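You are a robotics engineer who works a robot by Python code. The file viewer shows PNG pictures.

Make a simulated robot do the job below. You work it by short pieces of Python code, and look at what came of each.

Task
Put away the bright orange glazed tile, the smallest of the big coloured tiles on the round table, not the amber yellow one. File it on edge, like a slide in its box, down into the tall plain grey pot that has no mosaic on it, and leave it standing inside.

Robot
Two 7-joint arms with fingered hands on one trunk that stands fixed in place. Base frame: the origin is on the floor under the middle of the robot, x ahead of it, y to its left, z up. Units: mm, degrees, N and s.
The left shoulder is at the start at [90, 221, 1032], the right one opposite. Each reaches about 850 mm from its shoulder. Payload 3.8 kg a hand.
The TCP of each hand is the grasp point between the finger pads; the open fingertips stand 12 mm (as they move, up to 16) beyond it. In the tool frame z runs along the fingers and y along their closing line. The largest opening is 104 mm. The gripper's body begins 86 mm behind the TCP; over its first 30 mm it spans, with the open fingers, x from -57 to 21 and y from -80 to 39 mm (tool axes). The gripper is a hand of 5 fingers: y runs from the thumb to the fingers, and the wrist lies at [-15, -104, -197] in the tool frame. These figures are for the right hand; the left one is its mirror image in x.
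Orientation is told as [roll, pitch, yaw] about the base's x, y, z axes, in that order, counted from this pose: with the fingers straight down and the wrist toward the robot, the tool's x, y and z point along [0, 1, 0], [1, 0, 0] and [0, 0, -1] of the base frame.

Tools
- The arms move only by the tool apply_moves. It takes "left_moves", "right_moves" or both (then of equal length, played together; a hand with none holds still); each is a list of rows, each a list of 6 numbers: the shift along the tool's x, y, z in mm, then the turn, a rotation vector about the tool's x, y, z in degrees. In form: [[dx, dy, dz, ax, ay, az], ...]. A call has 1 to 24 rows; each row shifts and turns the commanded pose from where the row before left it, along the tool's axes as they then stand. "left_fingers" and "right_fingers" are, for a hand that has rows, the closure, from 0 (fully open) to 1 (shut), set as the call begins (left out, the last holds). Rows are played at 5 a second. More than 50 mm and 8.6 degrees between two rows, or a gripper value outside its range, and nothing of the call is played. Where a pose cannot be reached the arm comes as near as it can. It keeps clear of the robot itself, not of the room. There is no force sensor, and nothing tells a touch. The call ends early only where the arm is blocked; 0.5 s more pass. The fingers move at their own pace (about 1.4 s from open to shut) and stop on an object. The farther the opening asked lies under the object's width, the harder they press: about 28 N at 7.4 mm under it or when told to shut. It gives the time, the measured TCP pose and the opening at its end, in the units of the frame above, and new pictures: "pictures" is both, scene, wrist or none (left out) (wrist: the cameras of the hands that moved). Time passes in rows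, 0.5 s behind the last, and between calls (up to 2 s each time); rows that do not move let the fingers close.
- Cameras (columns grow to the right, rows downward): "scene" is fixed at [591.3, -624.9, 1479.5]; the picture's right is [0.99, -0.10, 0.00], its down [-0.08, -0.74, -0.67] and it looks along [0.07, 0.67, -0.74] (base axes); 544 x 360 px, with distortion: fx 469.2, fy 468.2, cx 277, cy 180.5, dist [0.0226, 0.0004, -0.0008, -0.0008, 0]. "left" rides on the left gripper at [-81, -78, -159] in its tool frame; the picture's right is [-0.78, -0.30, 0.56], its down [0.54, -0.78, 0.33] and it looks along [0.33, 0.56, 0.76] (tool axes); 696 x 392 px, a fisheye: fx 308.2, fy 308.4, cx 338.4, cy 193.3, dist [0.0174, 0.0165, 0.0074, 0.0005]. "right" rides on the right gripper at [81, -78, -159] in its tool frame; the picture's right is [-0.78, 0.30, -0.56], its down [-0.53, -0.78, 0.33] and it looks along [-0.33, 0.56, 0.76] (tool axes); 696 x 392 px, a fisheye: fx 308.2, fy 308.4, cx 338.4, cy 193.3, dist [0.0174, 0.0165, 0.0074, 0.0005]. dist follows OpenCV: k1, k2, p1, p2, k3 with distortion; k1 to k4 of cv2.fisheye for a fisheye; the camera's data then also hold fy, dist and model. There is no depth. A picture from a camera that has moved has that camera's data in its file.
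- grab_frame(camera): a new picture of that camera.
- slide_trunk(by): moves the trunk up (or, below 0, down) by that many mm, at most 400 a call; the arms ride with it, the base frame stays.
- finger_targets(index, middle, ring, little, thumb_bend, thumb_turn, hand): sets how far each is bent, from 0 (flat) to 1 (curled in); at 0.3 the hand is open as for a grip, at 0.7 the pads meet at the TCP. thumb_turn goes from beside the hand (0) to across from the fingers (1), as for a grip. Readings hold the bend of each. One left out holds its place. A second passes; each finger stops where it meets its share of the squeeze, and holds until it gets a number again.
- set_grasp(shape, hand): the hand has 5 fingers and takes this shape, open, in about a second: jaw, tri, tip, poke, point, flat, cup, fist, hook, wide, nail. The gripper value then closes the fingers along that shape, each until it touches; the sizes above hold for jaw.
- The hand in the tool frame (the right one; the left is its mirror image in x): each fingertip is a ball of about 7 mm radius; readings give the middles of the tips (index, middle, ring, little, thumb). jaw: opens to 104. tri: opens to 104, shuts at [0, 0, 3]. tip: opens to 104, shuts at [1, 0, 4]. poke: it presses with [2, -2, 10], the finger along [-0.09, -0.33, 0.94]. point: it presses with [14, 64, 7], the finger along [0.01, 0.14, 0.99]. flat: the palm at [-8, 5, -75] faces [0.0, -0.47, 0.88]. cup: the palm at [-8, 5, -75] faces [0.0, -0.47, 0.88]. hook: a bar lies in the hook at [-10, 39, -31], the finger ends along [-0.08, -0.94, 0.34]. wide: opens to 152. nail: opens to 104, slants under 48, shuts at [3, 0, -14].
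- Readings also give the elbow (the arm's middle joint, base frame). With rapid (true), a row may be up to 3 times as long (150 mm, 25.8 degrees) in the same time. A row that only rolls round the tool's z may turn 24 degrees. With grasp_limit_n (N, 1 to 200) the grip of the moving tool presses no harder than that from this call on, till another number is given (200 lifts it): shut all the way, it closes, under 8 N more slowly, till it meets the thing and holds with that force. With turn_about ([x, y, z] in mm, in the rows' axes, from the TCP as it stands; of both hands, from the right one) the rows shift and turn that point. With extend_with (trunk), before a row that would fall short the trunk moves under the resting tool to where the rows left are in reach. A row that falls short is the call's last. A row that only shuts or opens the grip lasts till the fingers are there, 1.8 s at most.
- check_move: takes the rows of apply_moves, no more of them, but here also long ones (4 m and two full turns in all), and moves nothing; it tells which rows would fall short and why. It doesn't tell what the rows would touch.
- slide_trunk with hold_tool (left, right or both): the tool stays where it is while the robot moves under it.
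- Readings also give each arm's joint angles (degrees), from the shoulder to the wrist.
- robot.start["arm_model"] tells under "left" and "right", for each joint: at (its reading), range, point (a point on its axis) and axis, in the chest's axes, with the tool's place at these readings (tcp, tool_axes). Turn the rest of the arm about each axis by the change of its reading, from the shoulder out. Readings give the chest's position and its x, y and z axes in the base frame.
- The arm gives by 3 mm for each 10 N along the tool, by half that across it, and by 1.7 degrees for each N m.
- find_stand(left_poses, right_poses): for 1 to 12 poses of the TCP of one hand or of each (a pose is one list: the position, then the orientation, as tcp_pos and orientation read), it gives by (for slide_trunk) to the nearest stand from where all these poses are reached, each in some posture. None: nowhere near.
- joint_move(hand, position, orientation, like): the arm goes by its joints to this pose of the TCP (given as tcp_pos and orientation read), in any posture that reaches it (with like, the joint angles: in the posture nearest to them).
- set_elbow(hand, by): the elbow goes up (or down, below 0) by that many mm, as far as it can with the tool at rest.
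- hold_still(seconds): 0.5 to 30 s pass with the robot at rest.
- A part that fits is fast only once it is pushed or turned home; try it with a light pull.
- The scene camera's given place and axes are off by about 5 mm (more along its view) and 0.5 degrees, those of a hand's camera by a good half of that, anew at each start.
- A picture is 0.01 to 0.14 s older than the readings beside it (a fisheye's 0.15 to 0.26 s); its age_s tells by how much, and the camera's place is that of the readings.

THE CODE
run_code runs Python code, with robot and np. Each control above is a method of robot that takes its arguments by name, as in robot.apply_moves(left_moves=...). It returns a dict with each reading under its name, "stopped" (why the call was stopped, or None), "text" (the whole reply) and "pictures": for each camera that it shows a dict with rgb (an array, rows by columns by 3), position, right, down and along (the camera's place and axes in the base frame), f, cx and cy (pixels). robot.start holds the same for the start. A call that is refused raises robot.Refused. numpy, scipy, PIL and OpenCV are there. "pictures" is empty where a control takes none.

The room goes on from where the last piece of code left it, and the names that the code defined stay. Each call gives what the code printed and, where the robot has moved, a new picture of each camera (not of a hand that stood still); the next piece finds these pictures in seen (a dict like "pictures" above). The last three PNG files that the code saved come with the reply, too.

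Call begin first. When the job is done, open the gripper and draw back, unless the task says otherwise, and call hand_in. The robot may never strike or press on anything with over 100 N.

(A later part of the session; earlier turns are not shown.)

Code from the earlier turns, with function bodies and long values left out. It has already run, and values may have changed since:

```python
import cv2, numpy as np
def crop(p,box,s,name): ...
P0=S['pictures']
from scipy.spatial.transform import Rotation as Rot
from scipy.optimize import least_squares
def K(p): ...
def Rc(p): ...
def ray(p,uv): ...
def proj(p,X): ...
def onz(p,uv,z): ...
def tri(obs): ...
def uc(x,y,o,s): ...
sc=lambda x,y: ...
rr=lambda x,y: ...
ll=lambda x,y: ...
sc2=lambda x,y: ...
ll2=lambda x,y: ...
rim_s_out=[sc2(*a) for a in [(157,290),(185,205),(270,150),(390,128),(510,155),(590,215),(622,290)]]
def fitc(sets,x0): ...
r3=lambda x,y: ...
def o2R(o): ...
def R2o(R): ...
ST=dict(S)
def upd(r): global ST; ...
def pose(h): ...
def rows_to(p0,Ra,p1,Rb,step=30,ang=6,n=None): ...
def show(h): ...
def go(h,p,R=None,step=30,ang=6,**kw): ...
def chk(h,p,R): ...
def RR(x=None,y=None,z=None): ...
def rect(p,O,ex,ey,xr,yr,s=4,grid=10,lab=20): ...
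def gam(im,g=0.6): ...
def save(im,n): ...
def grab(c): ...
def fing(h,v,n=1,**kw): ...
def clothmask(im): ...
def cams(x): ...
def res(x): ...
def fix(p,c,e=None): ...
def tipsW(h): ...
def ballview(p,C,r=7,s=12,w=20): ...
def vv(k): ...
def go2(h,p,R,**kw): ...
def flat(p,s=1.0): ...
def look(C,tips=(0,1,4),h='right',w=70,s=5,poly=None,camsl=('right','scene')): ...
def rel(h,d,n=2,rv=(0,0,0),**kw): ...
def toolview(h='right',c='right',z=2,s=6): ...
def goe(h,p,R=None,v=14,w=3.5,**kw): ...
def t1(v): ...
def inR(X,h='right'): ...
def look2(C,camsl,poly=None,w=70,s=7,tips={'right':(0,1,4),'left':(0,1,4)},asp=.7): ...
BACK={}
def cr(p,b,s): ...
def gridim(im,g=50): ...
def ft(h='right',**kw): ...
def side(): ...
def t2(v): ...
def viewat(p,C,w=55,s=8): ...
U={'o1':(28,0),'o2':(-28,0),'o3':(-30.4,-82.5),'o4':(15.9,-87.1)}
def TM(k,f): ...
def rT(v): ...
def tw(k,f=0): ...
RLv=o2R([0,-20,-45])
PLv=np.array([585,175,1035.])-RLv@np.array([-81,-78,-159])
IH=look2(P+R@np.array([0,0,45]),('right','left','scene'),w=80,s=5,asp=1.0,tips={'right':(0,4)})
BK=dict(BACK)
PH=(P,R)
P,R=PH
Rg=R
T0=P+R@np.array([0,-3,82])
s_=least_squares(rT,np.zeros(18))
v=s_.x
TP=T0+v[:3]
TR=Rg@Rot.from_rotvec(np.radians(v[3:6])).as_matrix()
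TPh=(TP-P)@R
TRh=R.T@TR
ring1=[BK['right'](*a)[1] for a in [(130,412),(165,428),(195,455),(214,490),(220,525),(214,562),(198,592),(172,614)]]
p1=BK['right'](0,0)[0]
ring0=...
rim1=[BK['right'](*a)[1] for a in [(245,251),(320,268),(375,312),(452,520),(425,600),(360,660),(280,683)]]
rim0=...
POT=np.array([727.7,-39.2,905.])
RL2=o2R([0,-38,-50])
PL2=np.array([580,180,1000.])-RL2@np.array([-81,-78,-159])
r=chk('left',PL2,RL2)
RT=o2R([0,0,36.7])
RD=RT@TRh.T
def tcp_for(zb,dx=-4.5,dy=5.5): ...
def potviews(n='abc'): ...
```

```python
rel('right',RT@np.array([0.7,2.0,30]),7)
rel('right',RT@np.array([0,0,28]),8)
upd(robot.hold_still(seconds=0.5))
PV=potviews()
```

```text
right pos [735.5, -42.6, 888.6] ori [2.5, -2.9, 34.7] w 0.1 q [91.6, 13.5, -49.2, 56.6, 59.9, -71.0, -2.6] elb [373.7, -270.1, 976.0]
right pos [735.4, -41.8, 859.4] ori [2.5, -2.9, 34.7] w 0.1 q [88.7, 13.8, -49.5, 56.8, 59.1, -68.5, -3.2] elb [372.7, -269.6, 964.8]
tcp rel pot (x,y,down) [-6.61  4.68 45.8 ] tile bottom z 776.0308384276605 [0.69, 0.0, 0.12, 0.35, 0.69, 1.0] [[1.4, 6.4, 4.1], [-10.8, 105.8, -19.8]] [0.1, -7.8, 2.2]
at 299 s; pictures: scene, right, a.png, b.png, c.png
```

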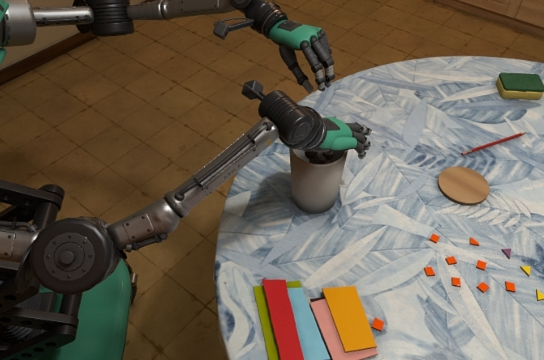

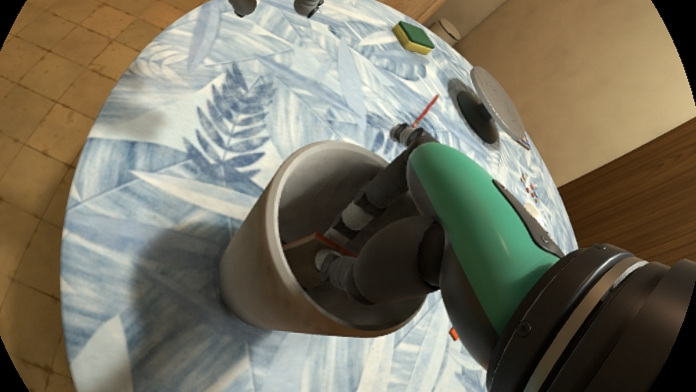

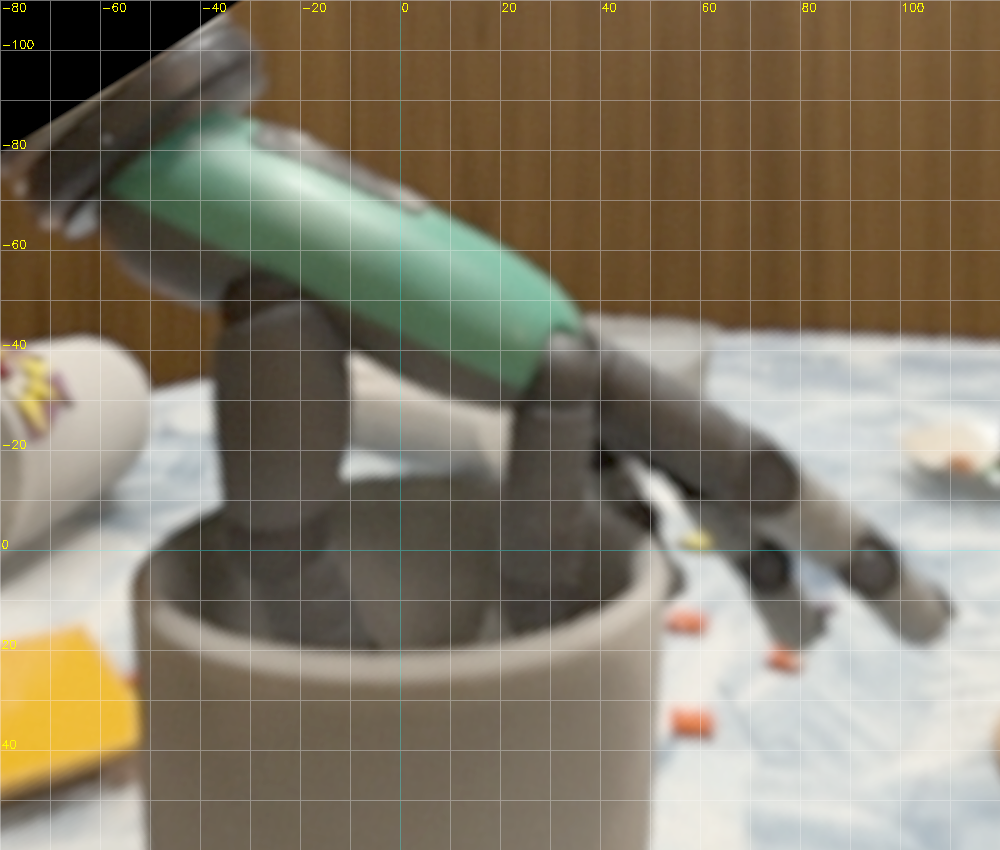

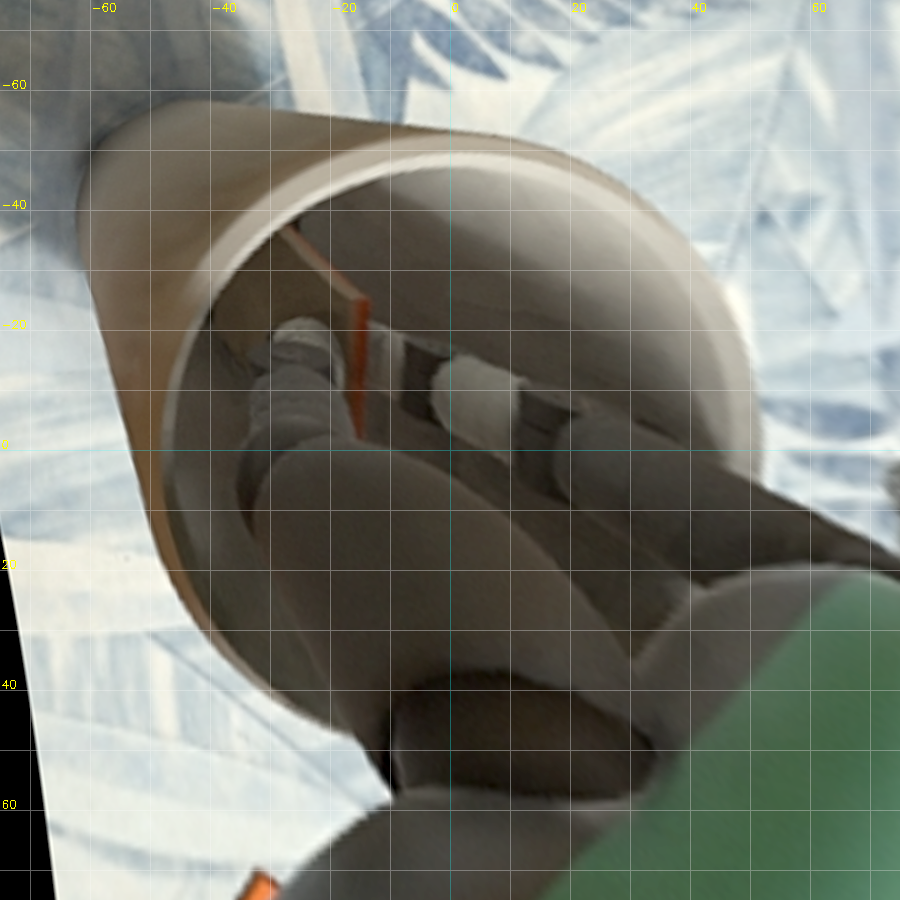

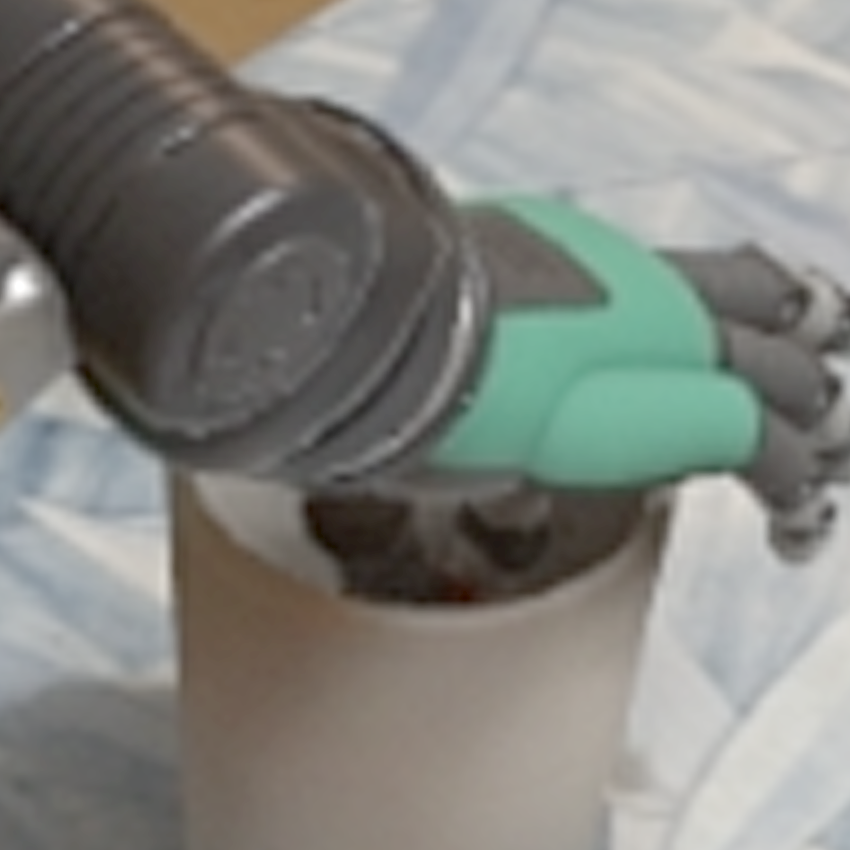

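```python
pl0=PV[0]
def sideimg(p):
    q=dict(pl0);q['rgb']=p['rgb'];return cv2.cvtColor(gam(rect(q,POT,RT[:,1],[0,0,-1],(-80,120),(-110,60),5,grid=0),.6),cv2.COLOR_RGB2GRAY).astype(np.float32)
G0=sideimg(pl0)
def track(G0,G1,box,sr=90):
    x0,y0,x1,y1=box;t=G0[y0:y1,x0:x1];Gp=cv2.copyMakeBorder(G1,sr,sr,sr,sr,cv2.BORDER_REPLICATE)
    c=cv2.matchTemplate(Gp[y0:y1+2*sr,x0:x1+2*sr],t,cv2.TM_CCOEFF_NORMED);_,m,_,(a,b)=cv2.minMaxLoc(c)
    return np.array([a-sr,b-sr]),round(m,2)
def rimg(p): return cv2.cvtColor(cr(p,(270,200,390,310),8),cv2.COLOR_RGB2GRAY).astype(np.float32)
RG0=rimg(PV[1]);strip=[]
def probe():
    G=sideimg(grab('left'));pr=grab('right')
    h,m=track(G0,G,(150,130,560,330));pt,m2=track(G0,G,(110,620,260,760));mf,m3=track(G0,G,(730,450,960,660))
    tc,m4=track(RG0,rimg(pr),(340,225,460,330),40)
    print('hand',h/5,m,'pot',pt/5,'midfinger',mf/5,'tile corner px',tc/8,m4,'z',ST['right_tcp_pos'][2],ST['right_fingertips'][0],ST['right_fingertips'][1],ST['right_fingertips'][4])
    strip.append(cr(pr,(290,205,380,295),5))
for d in (4,3,2):
    rel('right',[0,0,-d],2);upd(robot.hold_still(seconds=0.5));probe()
save(np.hstack(strip),'a.png')
```

```text
right pos [736.3, -42.0, 856.5] ori [2.5, -2.9, 34.7] w 0.1 q [88.2, 13.9, -49.6, 57.1, 58.9, -68.1, -3.1] elb [370.5, -267.6, 962.2]
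hand [-0.2  4.4] 0.99 pot [0. 0.] midfinger [-0.2  4. ] tile corner px [ 0.   -0.12] 0.98 z 856.5 [1.4, 6.4, 4.1] [-10.8, 105.8, -19.8] [0.1, -7.8, 2.2]
right pos [736.2, -41.4, 853.5] ori [2.5, -2.9, 34.7] w 0.1 q [87.9, 13.9, -49.6, 57.3, 58.8, -68.0, -3.0] elb [371.0, -269.5, 961.6]
hand [-0.2  6.4] 0.99 pot [0. 0.] midfinger [-0.2  6. ] tile corner px [-0.12  0.  ] 0.98 z 853.8 [1.4, 6.4, 4.1] [-10.8, 105.8, -19.8] [0.1, -7.8, 2.2]
right pos [737.1, -41.4, 851.1] ori [2.5, -2.9, 34.7] w 0.1 q [87.9, 13.8, -49.6, 56.9, 58.8, -67.8, -3.3] elb [370.5, -269.2, 961.1]
hand [0.2 7.8] 0.99 pot [0. 0.] midfinger [0.6 7.6] tile corner px [ 0.   -0.12] 0.98 z 851.2 [1.4, 6.4, 4.1] [-10.8, 105.8, -19.8] [0.1, -7.8, 2.2]
at 303 s; pictures: scene, right, a.png
```

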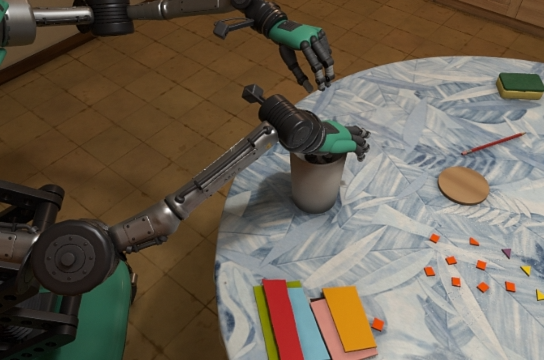

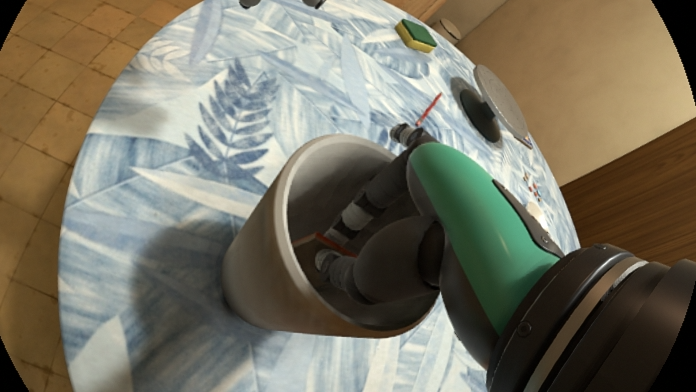

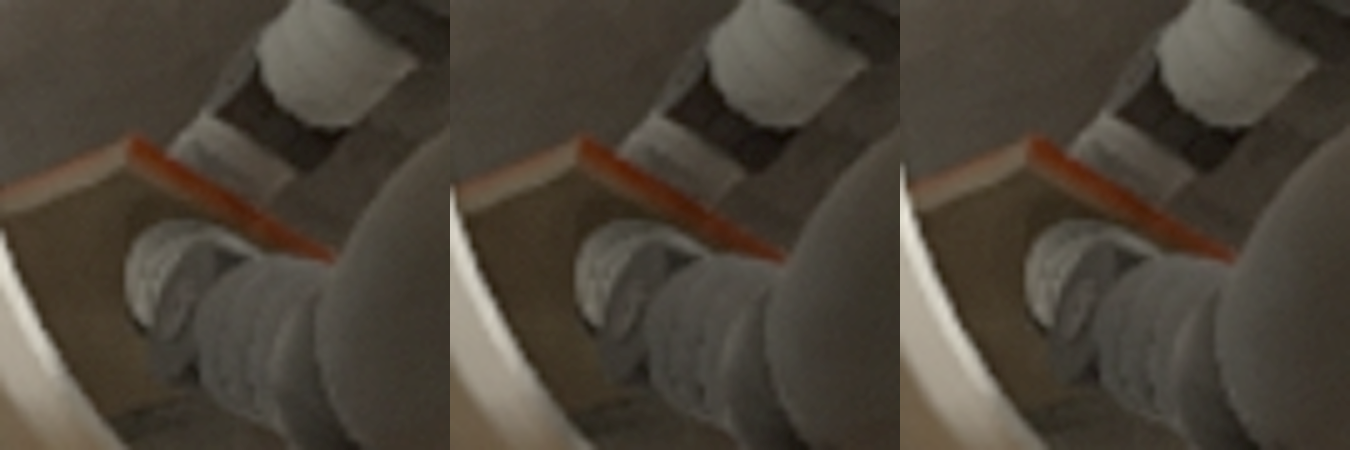

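```python
strip=[]
for d in (2,2):
    rel('right',[0,0,-d],2);upd(robot.hold_still(seconds=0.5));probe()
PV=potviews();save(np.hstack(strip),'c.png')
```

```text
right pos [735.7, -40.9, 850.3] ori [2.5, -3.0, 34.7] w 0.1 q [87.6, 13.8, -49.6, 57.1, 58.7, -67.6, -3.2] elb [369.2, -269.1, 962.7]
hand [0.2 9.8] 0.99 pot [0.2 0. ] midfinger [0.6 9.8] tile corner px [-0.12 -0.12] 0.96 z 850.2 [1.4, 6.4, 4.1] [-10.8, 105.8, -19.8] [0.1, -7.8, 2.2]
right pos [735.0, -40.5, 849.6] ori [2.4, -2.9, 34.7] w 0.1 q [87.6, 13.9, -49.6, 57.0, 58.7, -67.5, -3.3] elb [372.1, -266.8, 958.8]
hand [ 0. 10.] 0.99 pot [ 0.2 -0.2] midfinger [0.2 9.6] tile corner px [ 0.12 -0.25] 0.95 z 849.6 [1.4, 6.4, 4.1] [-10.8, 105.8, -19.8] [0.1, -7.8, 2.2]
tcp rel pot (x,y,down) [-5.44  5.3  55.4 ] tile bottom z 766.4288873375466 [0.69, 0.0, 0.12, 0.35, 0.69, 1.0] [[1.4, 6.4, 4.1], [-10.8, 105.8, -19.8]] [0.1, -7.8, 2.2]
at 305 s; pictures: scene, a.png, b.png, c.png
```

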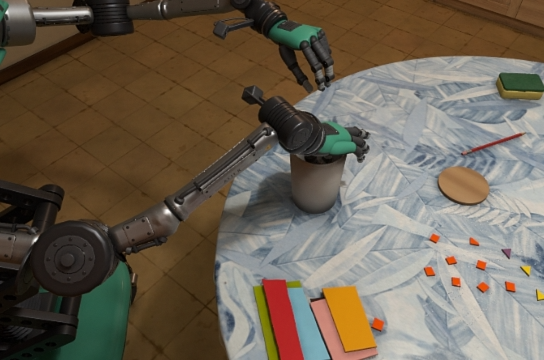

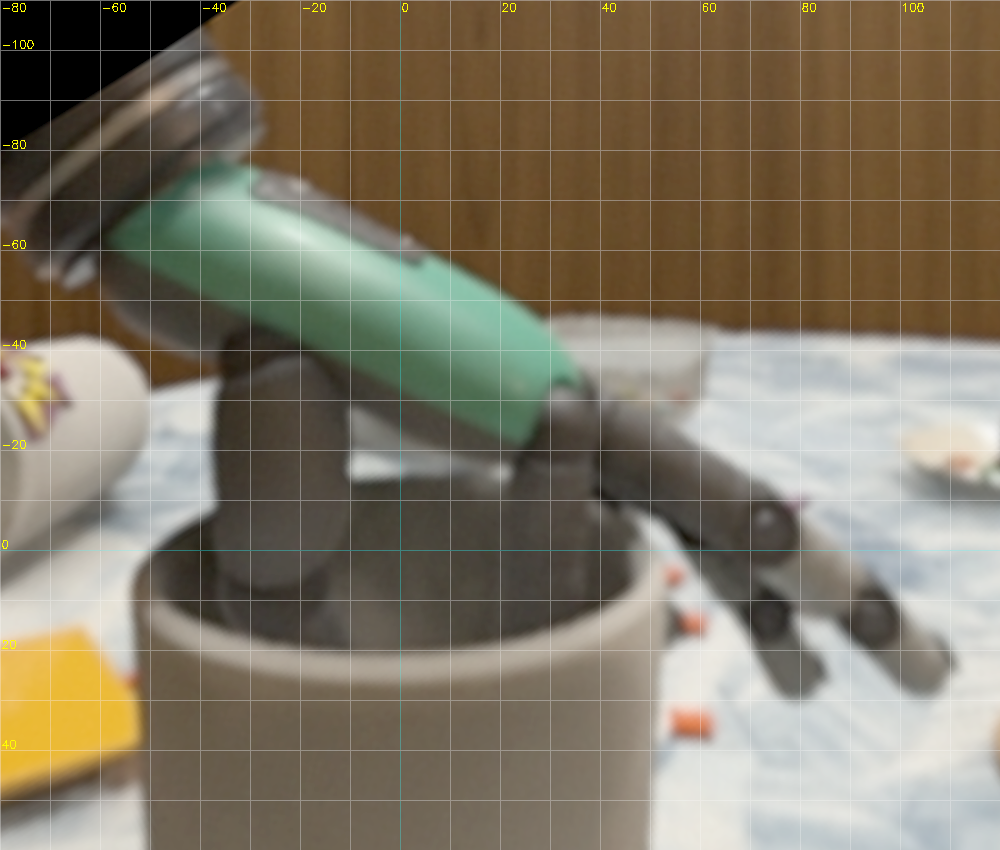

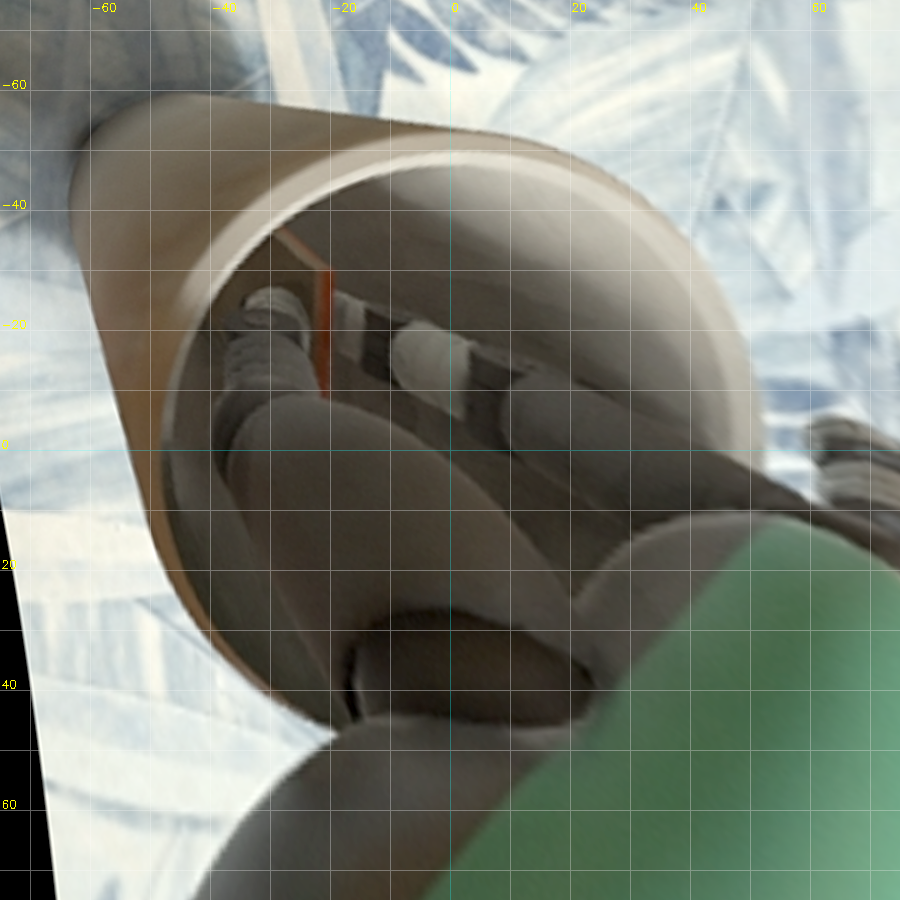

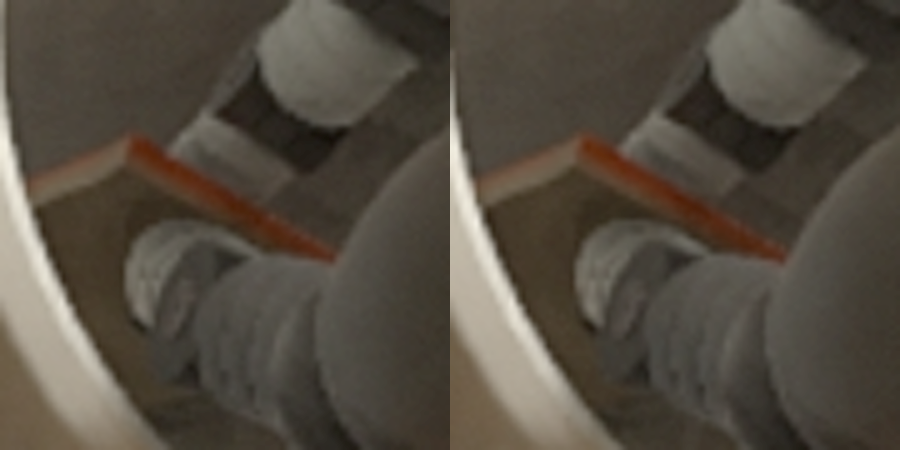

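```python
strip=[]
rel('right',[0,0,-1.5],2);upd(robot.hold_still(seconds=0.5));probe()
save(np.hstack(strip),'c.png')
```

```text
right pos [734.2, -42.2, 848.4] ori [2.4, -3.1, 34.8] w 0.1 q [87.3, 14.1, -49.6, 57.6, 58.5, -67.4, -3.1] elb [369.0, -271.6, 955.7]
hand [-1.  10.4] 0.98 pot [ 0.4 -0.2] midfinger [-0.6  9.8] tile corner px [ 0.38 -0.5 ] 0.93 z 848.3 [1.4, 6.4, 4.1] [-10.8, 105.8, -19.8] [-0.5, -7.0, 1.9]
at 306 s; pictures: scene, c.png
```

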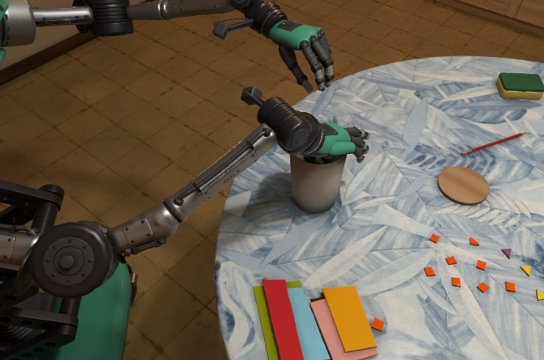

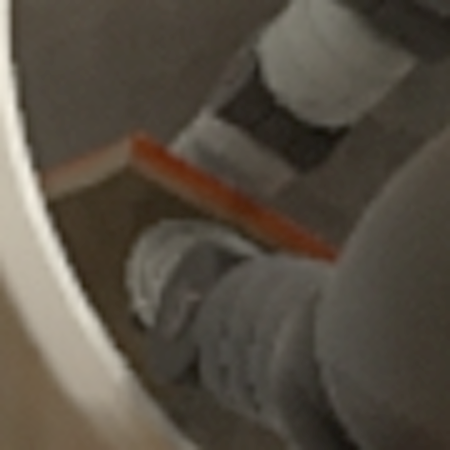

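```python
strip=[]
rel('right',[0,0,2.5],2);upd(robot.hold_still(seconds=0.5));probe()
ft(index=0.655);probe()
ft(index=0.655);upd(robot.hold_still(seconds=1));probe()
PV=potviews();save(np.hstack(strip),'c.png')
```

```text
right pos [733.9, -42.5, 848.8] ori [2.5, -3.0, 34.6] w 0.1 q [87.3, 14.2, -49.5, 57.9, 58.5, -67.7, -2.9] elb [367.0, -269.7, 960.3]
hand [-1.4 10.2] 0.99 pot [0. 0.] midfinger [-1.4  9.6] tile corner px [-0.12 -0.12] 0.95 z 848.8 [1.4, 6.4, 4.1] [-10.8, 105.8, -19.8] [-0.3, -7.9, 1.8]
{'index': 0.655} w 6.3 bend [0.65, 0.0, 0.12, 0.35, 0.69, 1.0] tips [[1.5, 13.3, 4.0], [-10.8, 105.8, -19.8], [-29.8, 84.1, -10.8], [-44.3, 53.7, -18.3], [-0.3, -7.9, 1.8]]
hand [-1.4 11. ] 0.98 pot [0. 0.] midfinger [-1.  11.2] tile corner px [ 1.62 -5.  ] 0.75 z 847.7 [1.5, 13.3, 4.0] [-10.8, 105.8, -19.8] [-0.3, -7.9, 1.8]
{'index': 0.655} w 6.8 bend [0.65, 0.0, 0.12, 0.35, 0.69, 1.0] tips [[5.6, 13.2, 3.4], [-10.8, 105.8, -19.8], [-29.8, 84.1, -10.8], [-44.3, 53.7, -18.3], [-0.3, -7.9, 1.8]]
hand [-1.4 10.8] 0.98 pot [ 0.  -0.2] midfinger [-1.  10.8] tile corner px [-3.12  0.12] 0.29 z 847.7 [5.6, 13.2, 3.4] [-10.8, 105.8, -19.8] [-0.3, -7.9, 1.8]
tcp rel pot (x,y,down) [-6.11  3.68 57.3 ] tile bottom z 764.5308384276605 [0.65, 0.0, 0.12, 0.35, 0.69, 1.0] [[5.6, 13.2, 3.4], [-10.8, 105.8, -19.8]] [-0.3, -7.9, 1.8]
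at 311 s; pictures: scene, right, a.png, b.png, c.png
```

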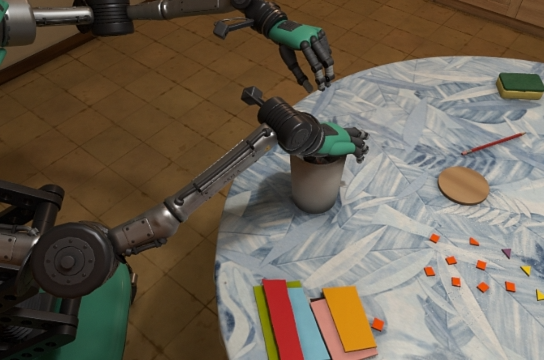

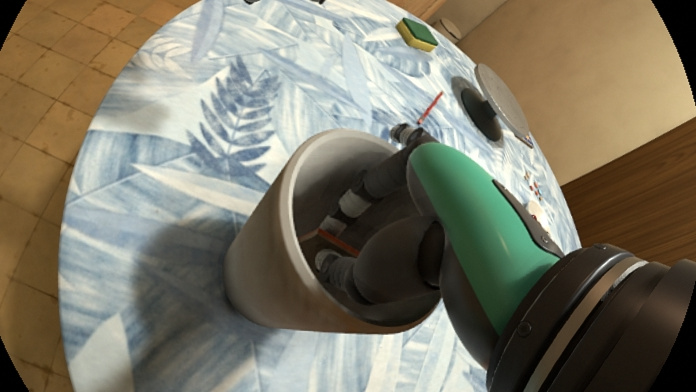

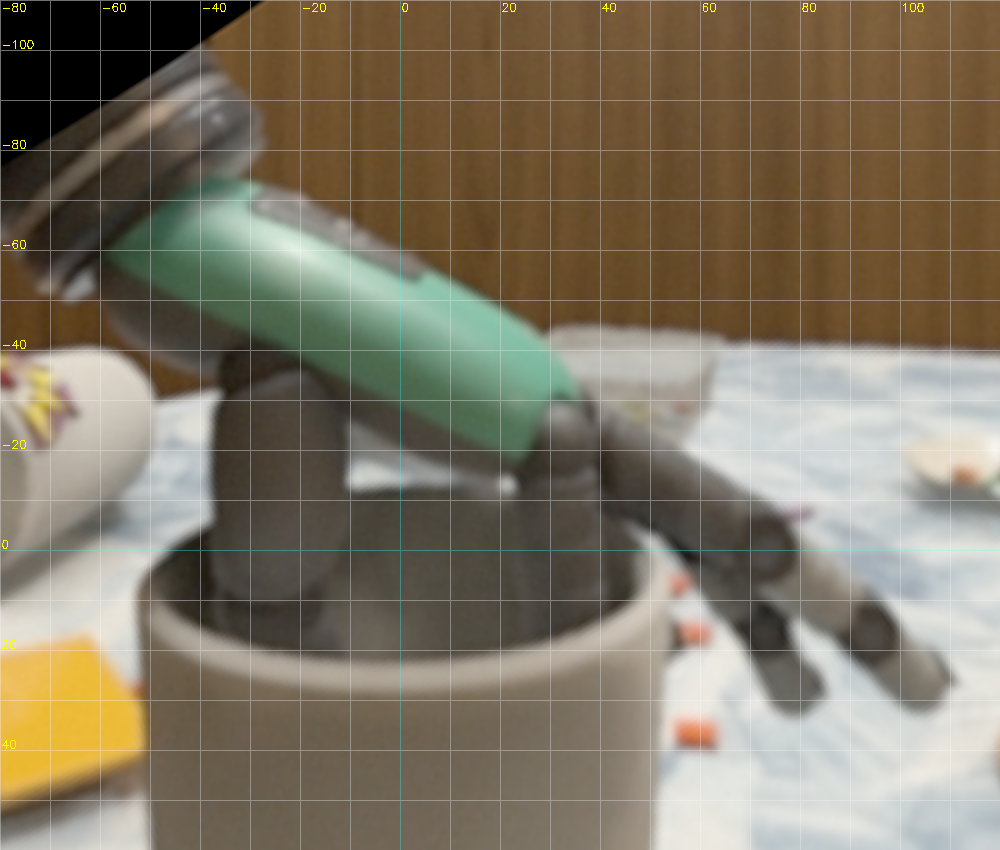

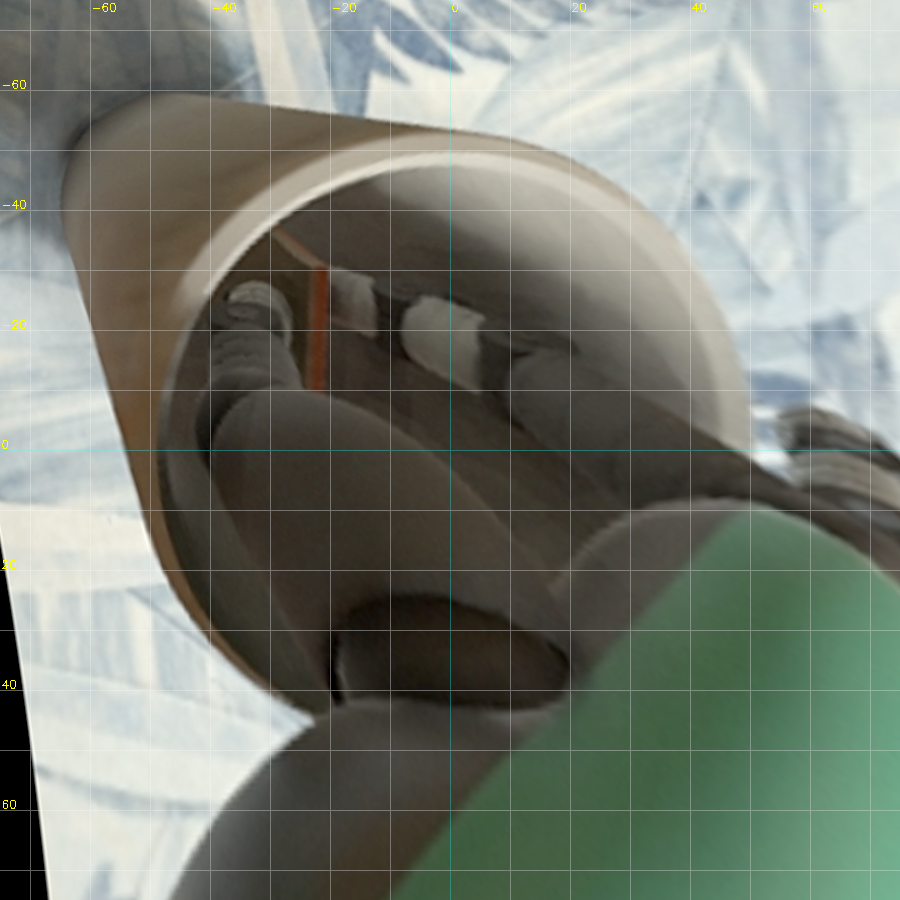

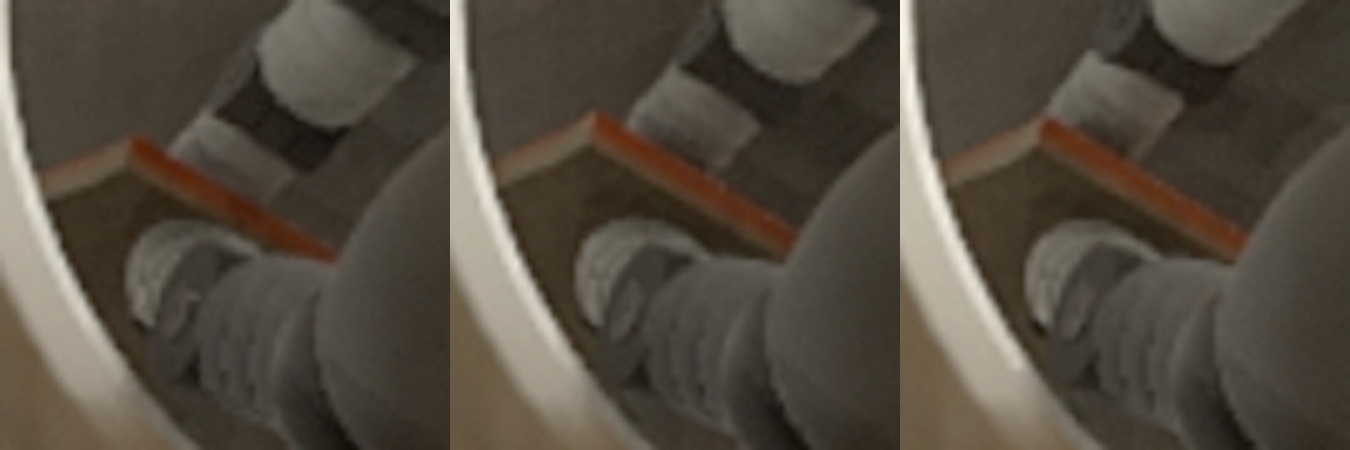

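```python
strip=[]
ft(index=0.645,thumb_bend=0.66);upd(robot.hold_still(seconds=1));probe()
rel('right',[0,0,8],4);upd(robot.hold_still(seconds=0.5));probe()
rel('right',[0,0,12],4);upd(robot.hold_still(seconds=1));probe()
PV=potviews();save(np.hstack(strip),'c.png')
```

```text
{'index': 0.645, 'thumb_bend': 0.66} w 13.5 bend [0.64, 0.0, 0.12, 0.35, 0.67, 1.0] tips [[5.7, 14.4, 3.7], [-10.8, 105.8, -19.8], [-29.8, 84.1, -10.8], [-44.3, 53.7, -18.3], [0.5, -13.7, 3.5]]
hand [-1.4 10.8] 0.98 pot [ 0.  -0.2] midfinger [-1.  10.8] tile corner px [-4.88  2.25] 0.34 z 847.7 [5.7, 14.4, 3.7] [-10.8, 105.8, -19.8] [0.5, -13.7, 3.5]
right pos [734.5, -40.3, 857.9] ori [2.5, -2.9, 34.7] w 13.5 q [88.2, 13.8, -49.3, 57.3, 58.7, -68.4, -3.0] elb [369.3, -267.6, 962.8]
hand [-0.2  2.8] 0.99 pot [ 0.  -0.4] midfinger [-0.2  2.4] tile corner px [-5.    4.25] 0.49 z 857.5 [5.7, 14.4, 3.7] [-10.8, 105.8, -19.8] [0.5, -13.7, 3.5]
right pos [736.2, -42.0, 868.4] ori [2.5, -3.1, 34.7] w 13.4 q [90.4, 14.3, -50.7, 57.0, 60.6, -68.8, -2.6] elb [373.9, -271.5, 970.8]
hand [-0.2 -7.8] 0.99 pot [ 0.  -0.4] midfinger [ 0.2 -7. ] tile corner px [-5. -5.] 0.37 z 868.0 [5.7, 14.4, 3.7] [-10.8, 105.8, -19.8] [0.5, -13.7, 3.5]
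tcp rel pot (x,y,down) [-7.4   5.08 37.  ] tile bottom z 784.8288873375466 [0.64, 0.0, 0.12, 0.35, 0.67, 1.0] [[5.7, 14.4, 3.7], [-10.8, 105.8, -19.8]] [0.5, -13.7, 3.5]
at 317 s; pictures: scene, right, a.png, b.png, c.png
```

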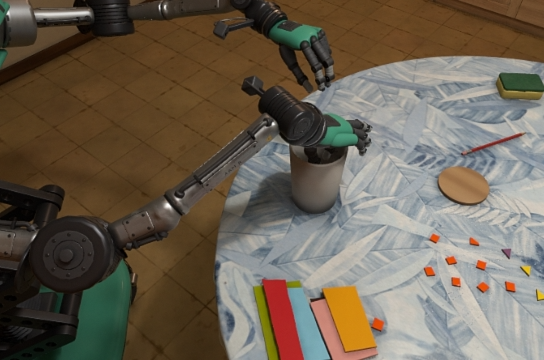

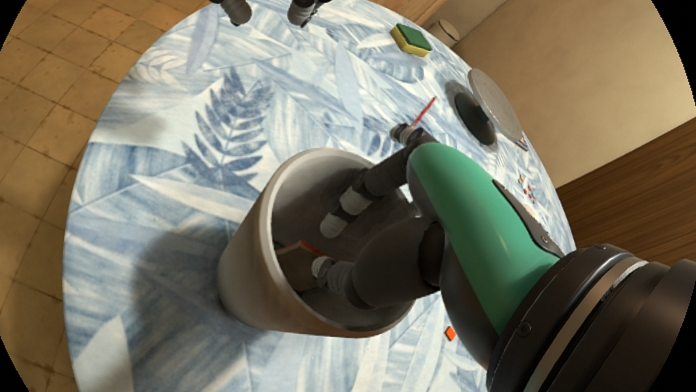

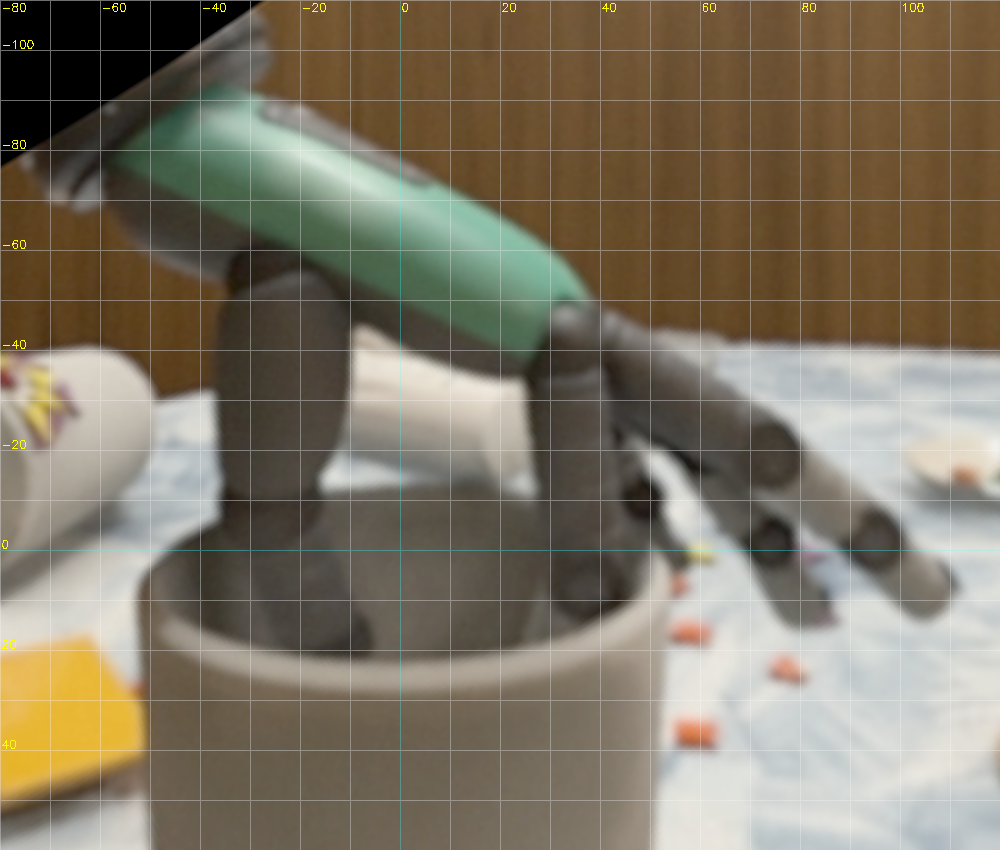

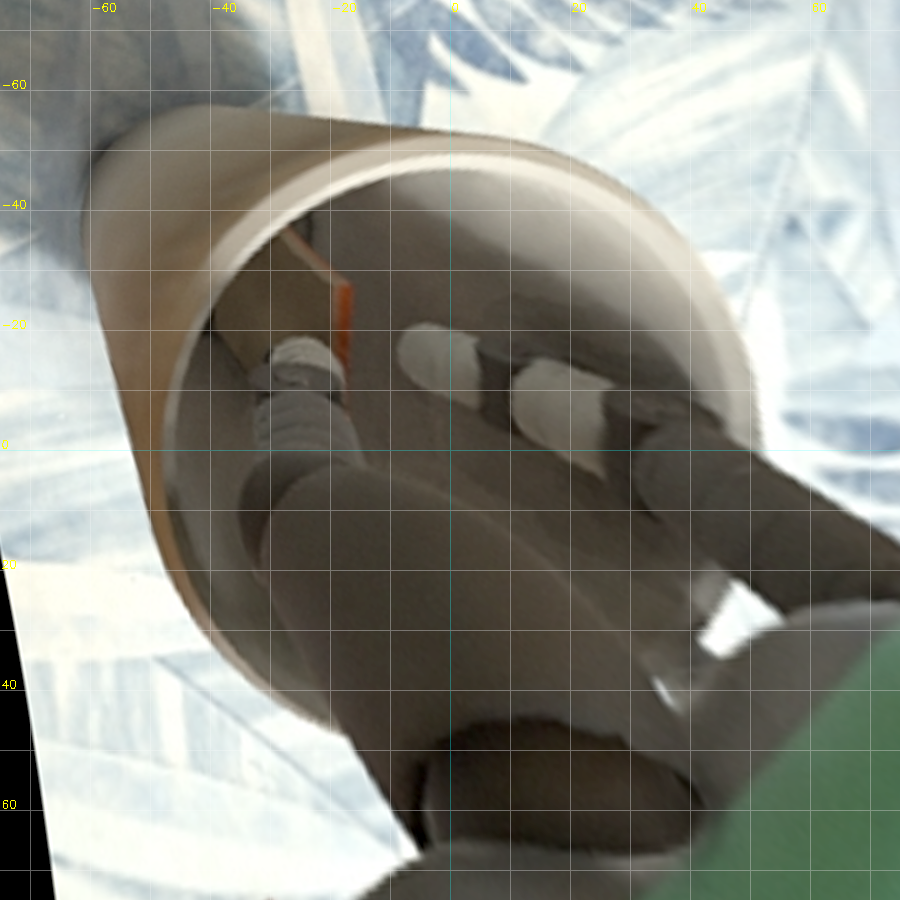

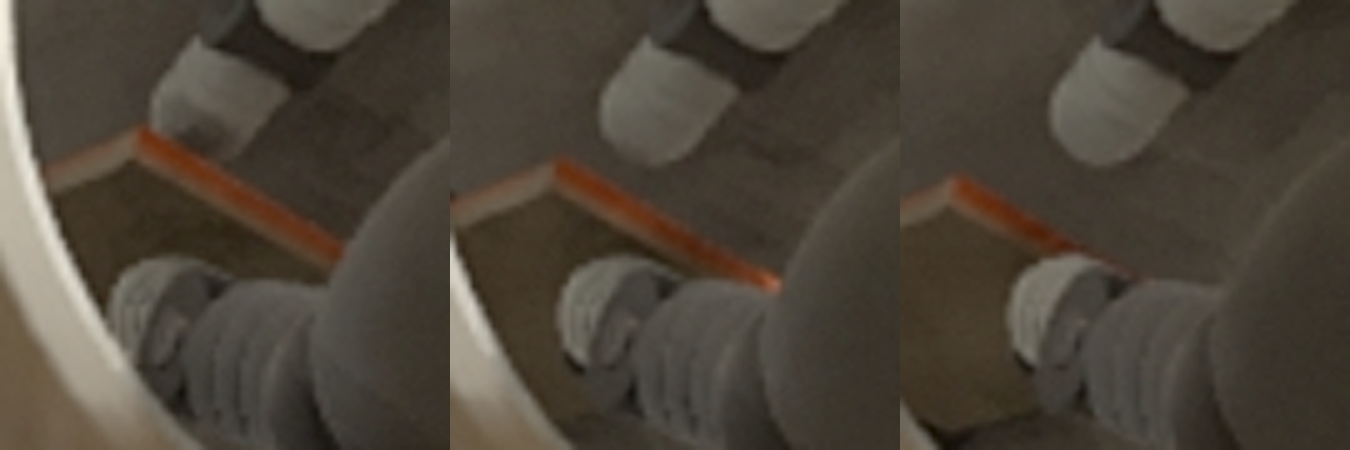

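```python
rel('right',RT@np.array([0,-2.5,-10]),3)
rel('right',[0,0,100],12)
goe('left',[600,200,1020],[0,-20,-30],v=20,w=5)
goe('right',[780,-110,985],[0,-3,5],v=12)
upd(robot.hold_still(seconds=1))
PF=fix(grab('right'),'right');print(PF['position'])
save(gam(rect(PF,[*POT[:2],850],RT[:,1],-RT[:,0],(-75,75),(-75,75),6),.7),'a.png')
```

```text
right pos [733.8, -42.1, 878.5] ori [2.4, -2.9, 34.6] w 13.5 q [91.1, 14.5, -50.4, 57.9, 60.6, -70.1, -1.9] elb [372.6, -272.3, 974.0]
right pos [733.2, -43.2, 978.6] ori [2.4, -2.9, 34.6] w 13.5 q [102.2, 10.6, -47.2, 50.4, 62.3, -78.2, -3.5] elb [379.4, -254.0, 1028.0]
left pos [600.1, 198.7, 1018.6] ori [0.4, -20.2, -30.1] w 26.5 q [99.2, 66.8, -58.4, 110.3, 82.3, -58.8, 14.8] elb [228.0, 479.8, 1031.3]
right pos [780.0, -111.1, 983.6] ori [0.3, -2.9, 4.8] w 13.5 q [106.9, 9.4, -52.0, 41.6, 46.6, -76.9, 19.7] elb [380.8, -245.8, 1056.3]
[ 687.71  -37.35 1141.88]
at 328 s; pictures: scene, right, left, a.png
```

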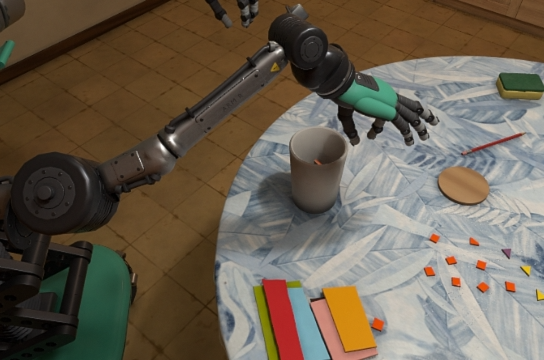

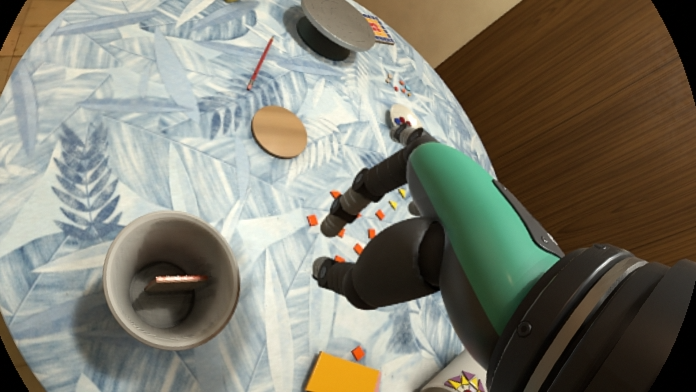

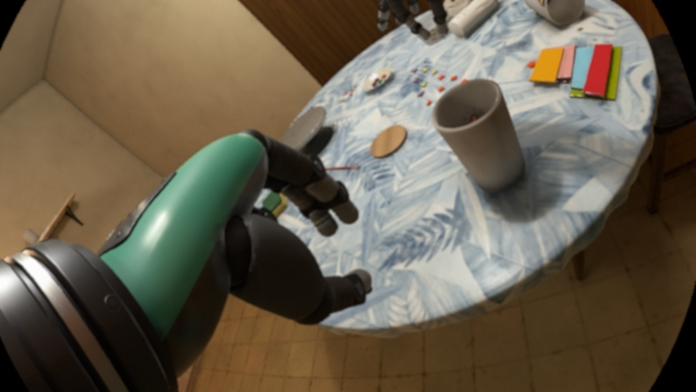

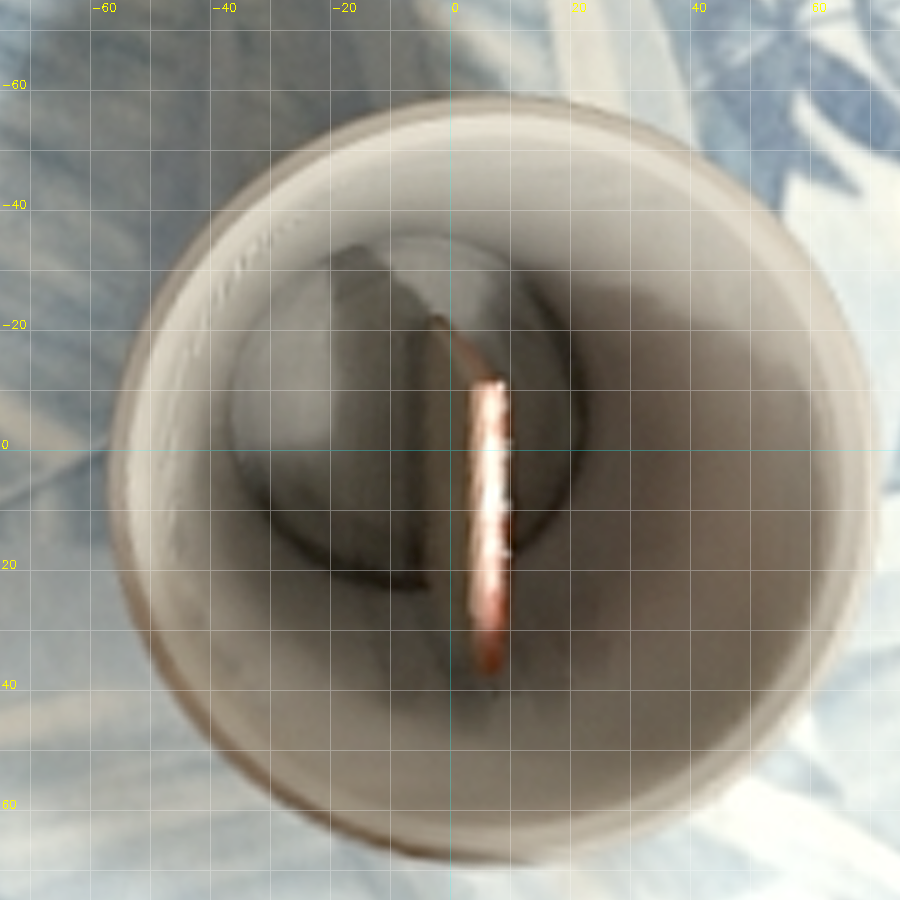

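```python
upd(robot.hold_still(seconds=15))
PF2=fix(grab('right'),'right')
A=gam(rect(PF,[*POT[:2],850],RT[:,1],-RT[:,0],(-75,75),(-75,75),4),.7);B=gam(rect(PF2,[*POT[:2],850],RT[:,1],-RT[:,0],(-75,75),(-75,75),4),.7)
save(np.hstack([A,B]),'a.png')
goe('right',[620,-230,1040],[0,0,0],v=15)
goe('right',[480,-290,1020],[0,0,0],v=15)
upd(robot.set_grasp(shape='jaw',hand='right'));fing('right',0.0)
goe('left',[530,200,1050],[0,0,0],v=15)
upd(robot.set_grasp(shape='jaw',hand='left'));fing('left',0.0)
upd(robot.hold_still(seconds=2))
se=grab('scene')
save(np.hstack([cr(P0['scene'],(230,100,544,360),3),cr(se,(230,100,544,360),3)]),'b.png')
```

```text
right pos [620.1, -228.9, 1041.5] ori [-0.1, -0.1, 0.1] w 13.5 q [99.2, 42.5, -44.2, 92.5, 58.8, -101.9, 33.6] elb [325.1, -402.6, 1023.7]
right pos [481.2, -289.7, 1019.1] ori [-0.1, -0.2, 0.1] w 13.5 q [84.0, 72.3, -29.0, 123.0, 78.4, -100.3, 40.7] elb [196.4, -497.5, 1014.5]
right close 0.0 w 97.1 bend [0.31, 0.3, 0.3, 0.3, 0.35, 0.97] tips [[6.0, 58.5, 3.3], [-10.6, 58.5, 4.1], [-28.6, 60.0, -0.7], [-43.5, 57.6, -19.7], [0.5, -59.4, 0.5]]
left pos [529.4, 201.2, 1050.0] ori [-0.2, -0.2, 0.3] w 26.5 q [114.5, 56.1, -61.2, 111.9, 76.7, -99.4, 51.0] elb [270.6, 450.7, 1071.3]
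left close 0.0 w 103.5 bend [0.3, 0.3, 0.3, 0.3, 0.3, 0.97] tips [[-5.6, 57.2, 2.0], [10.2, 59.1, 4.1], [27.7, 61.1, -0.1], [42.7, 57.9, -20.2], [-0.2, -59.5, 2.0]]
at 361 s; pictures: scene, right, left, a.png, b.png
```

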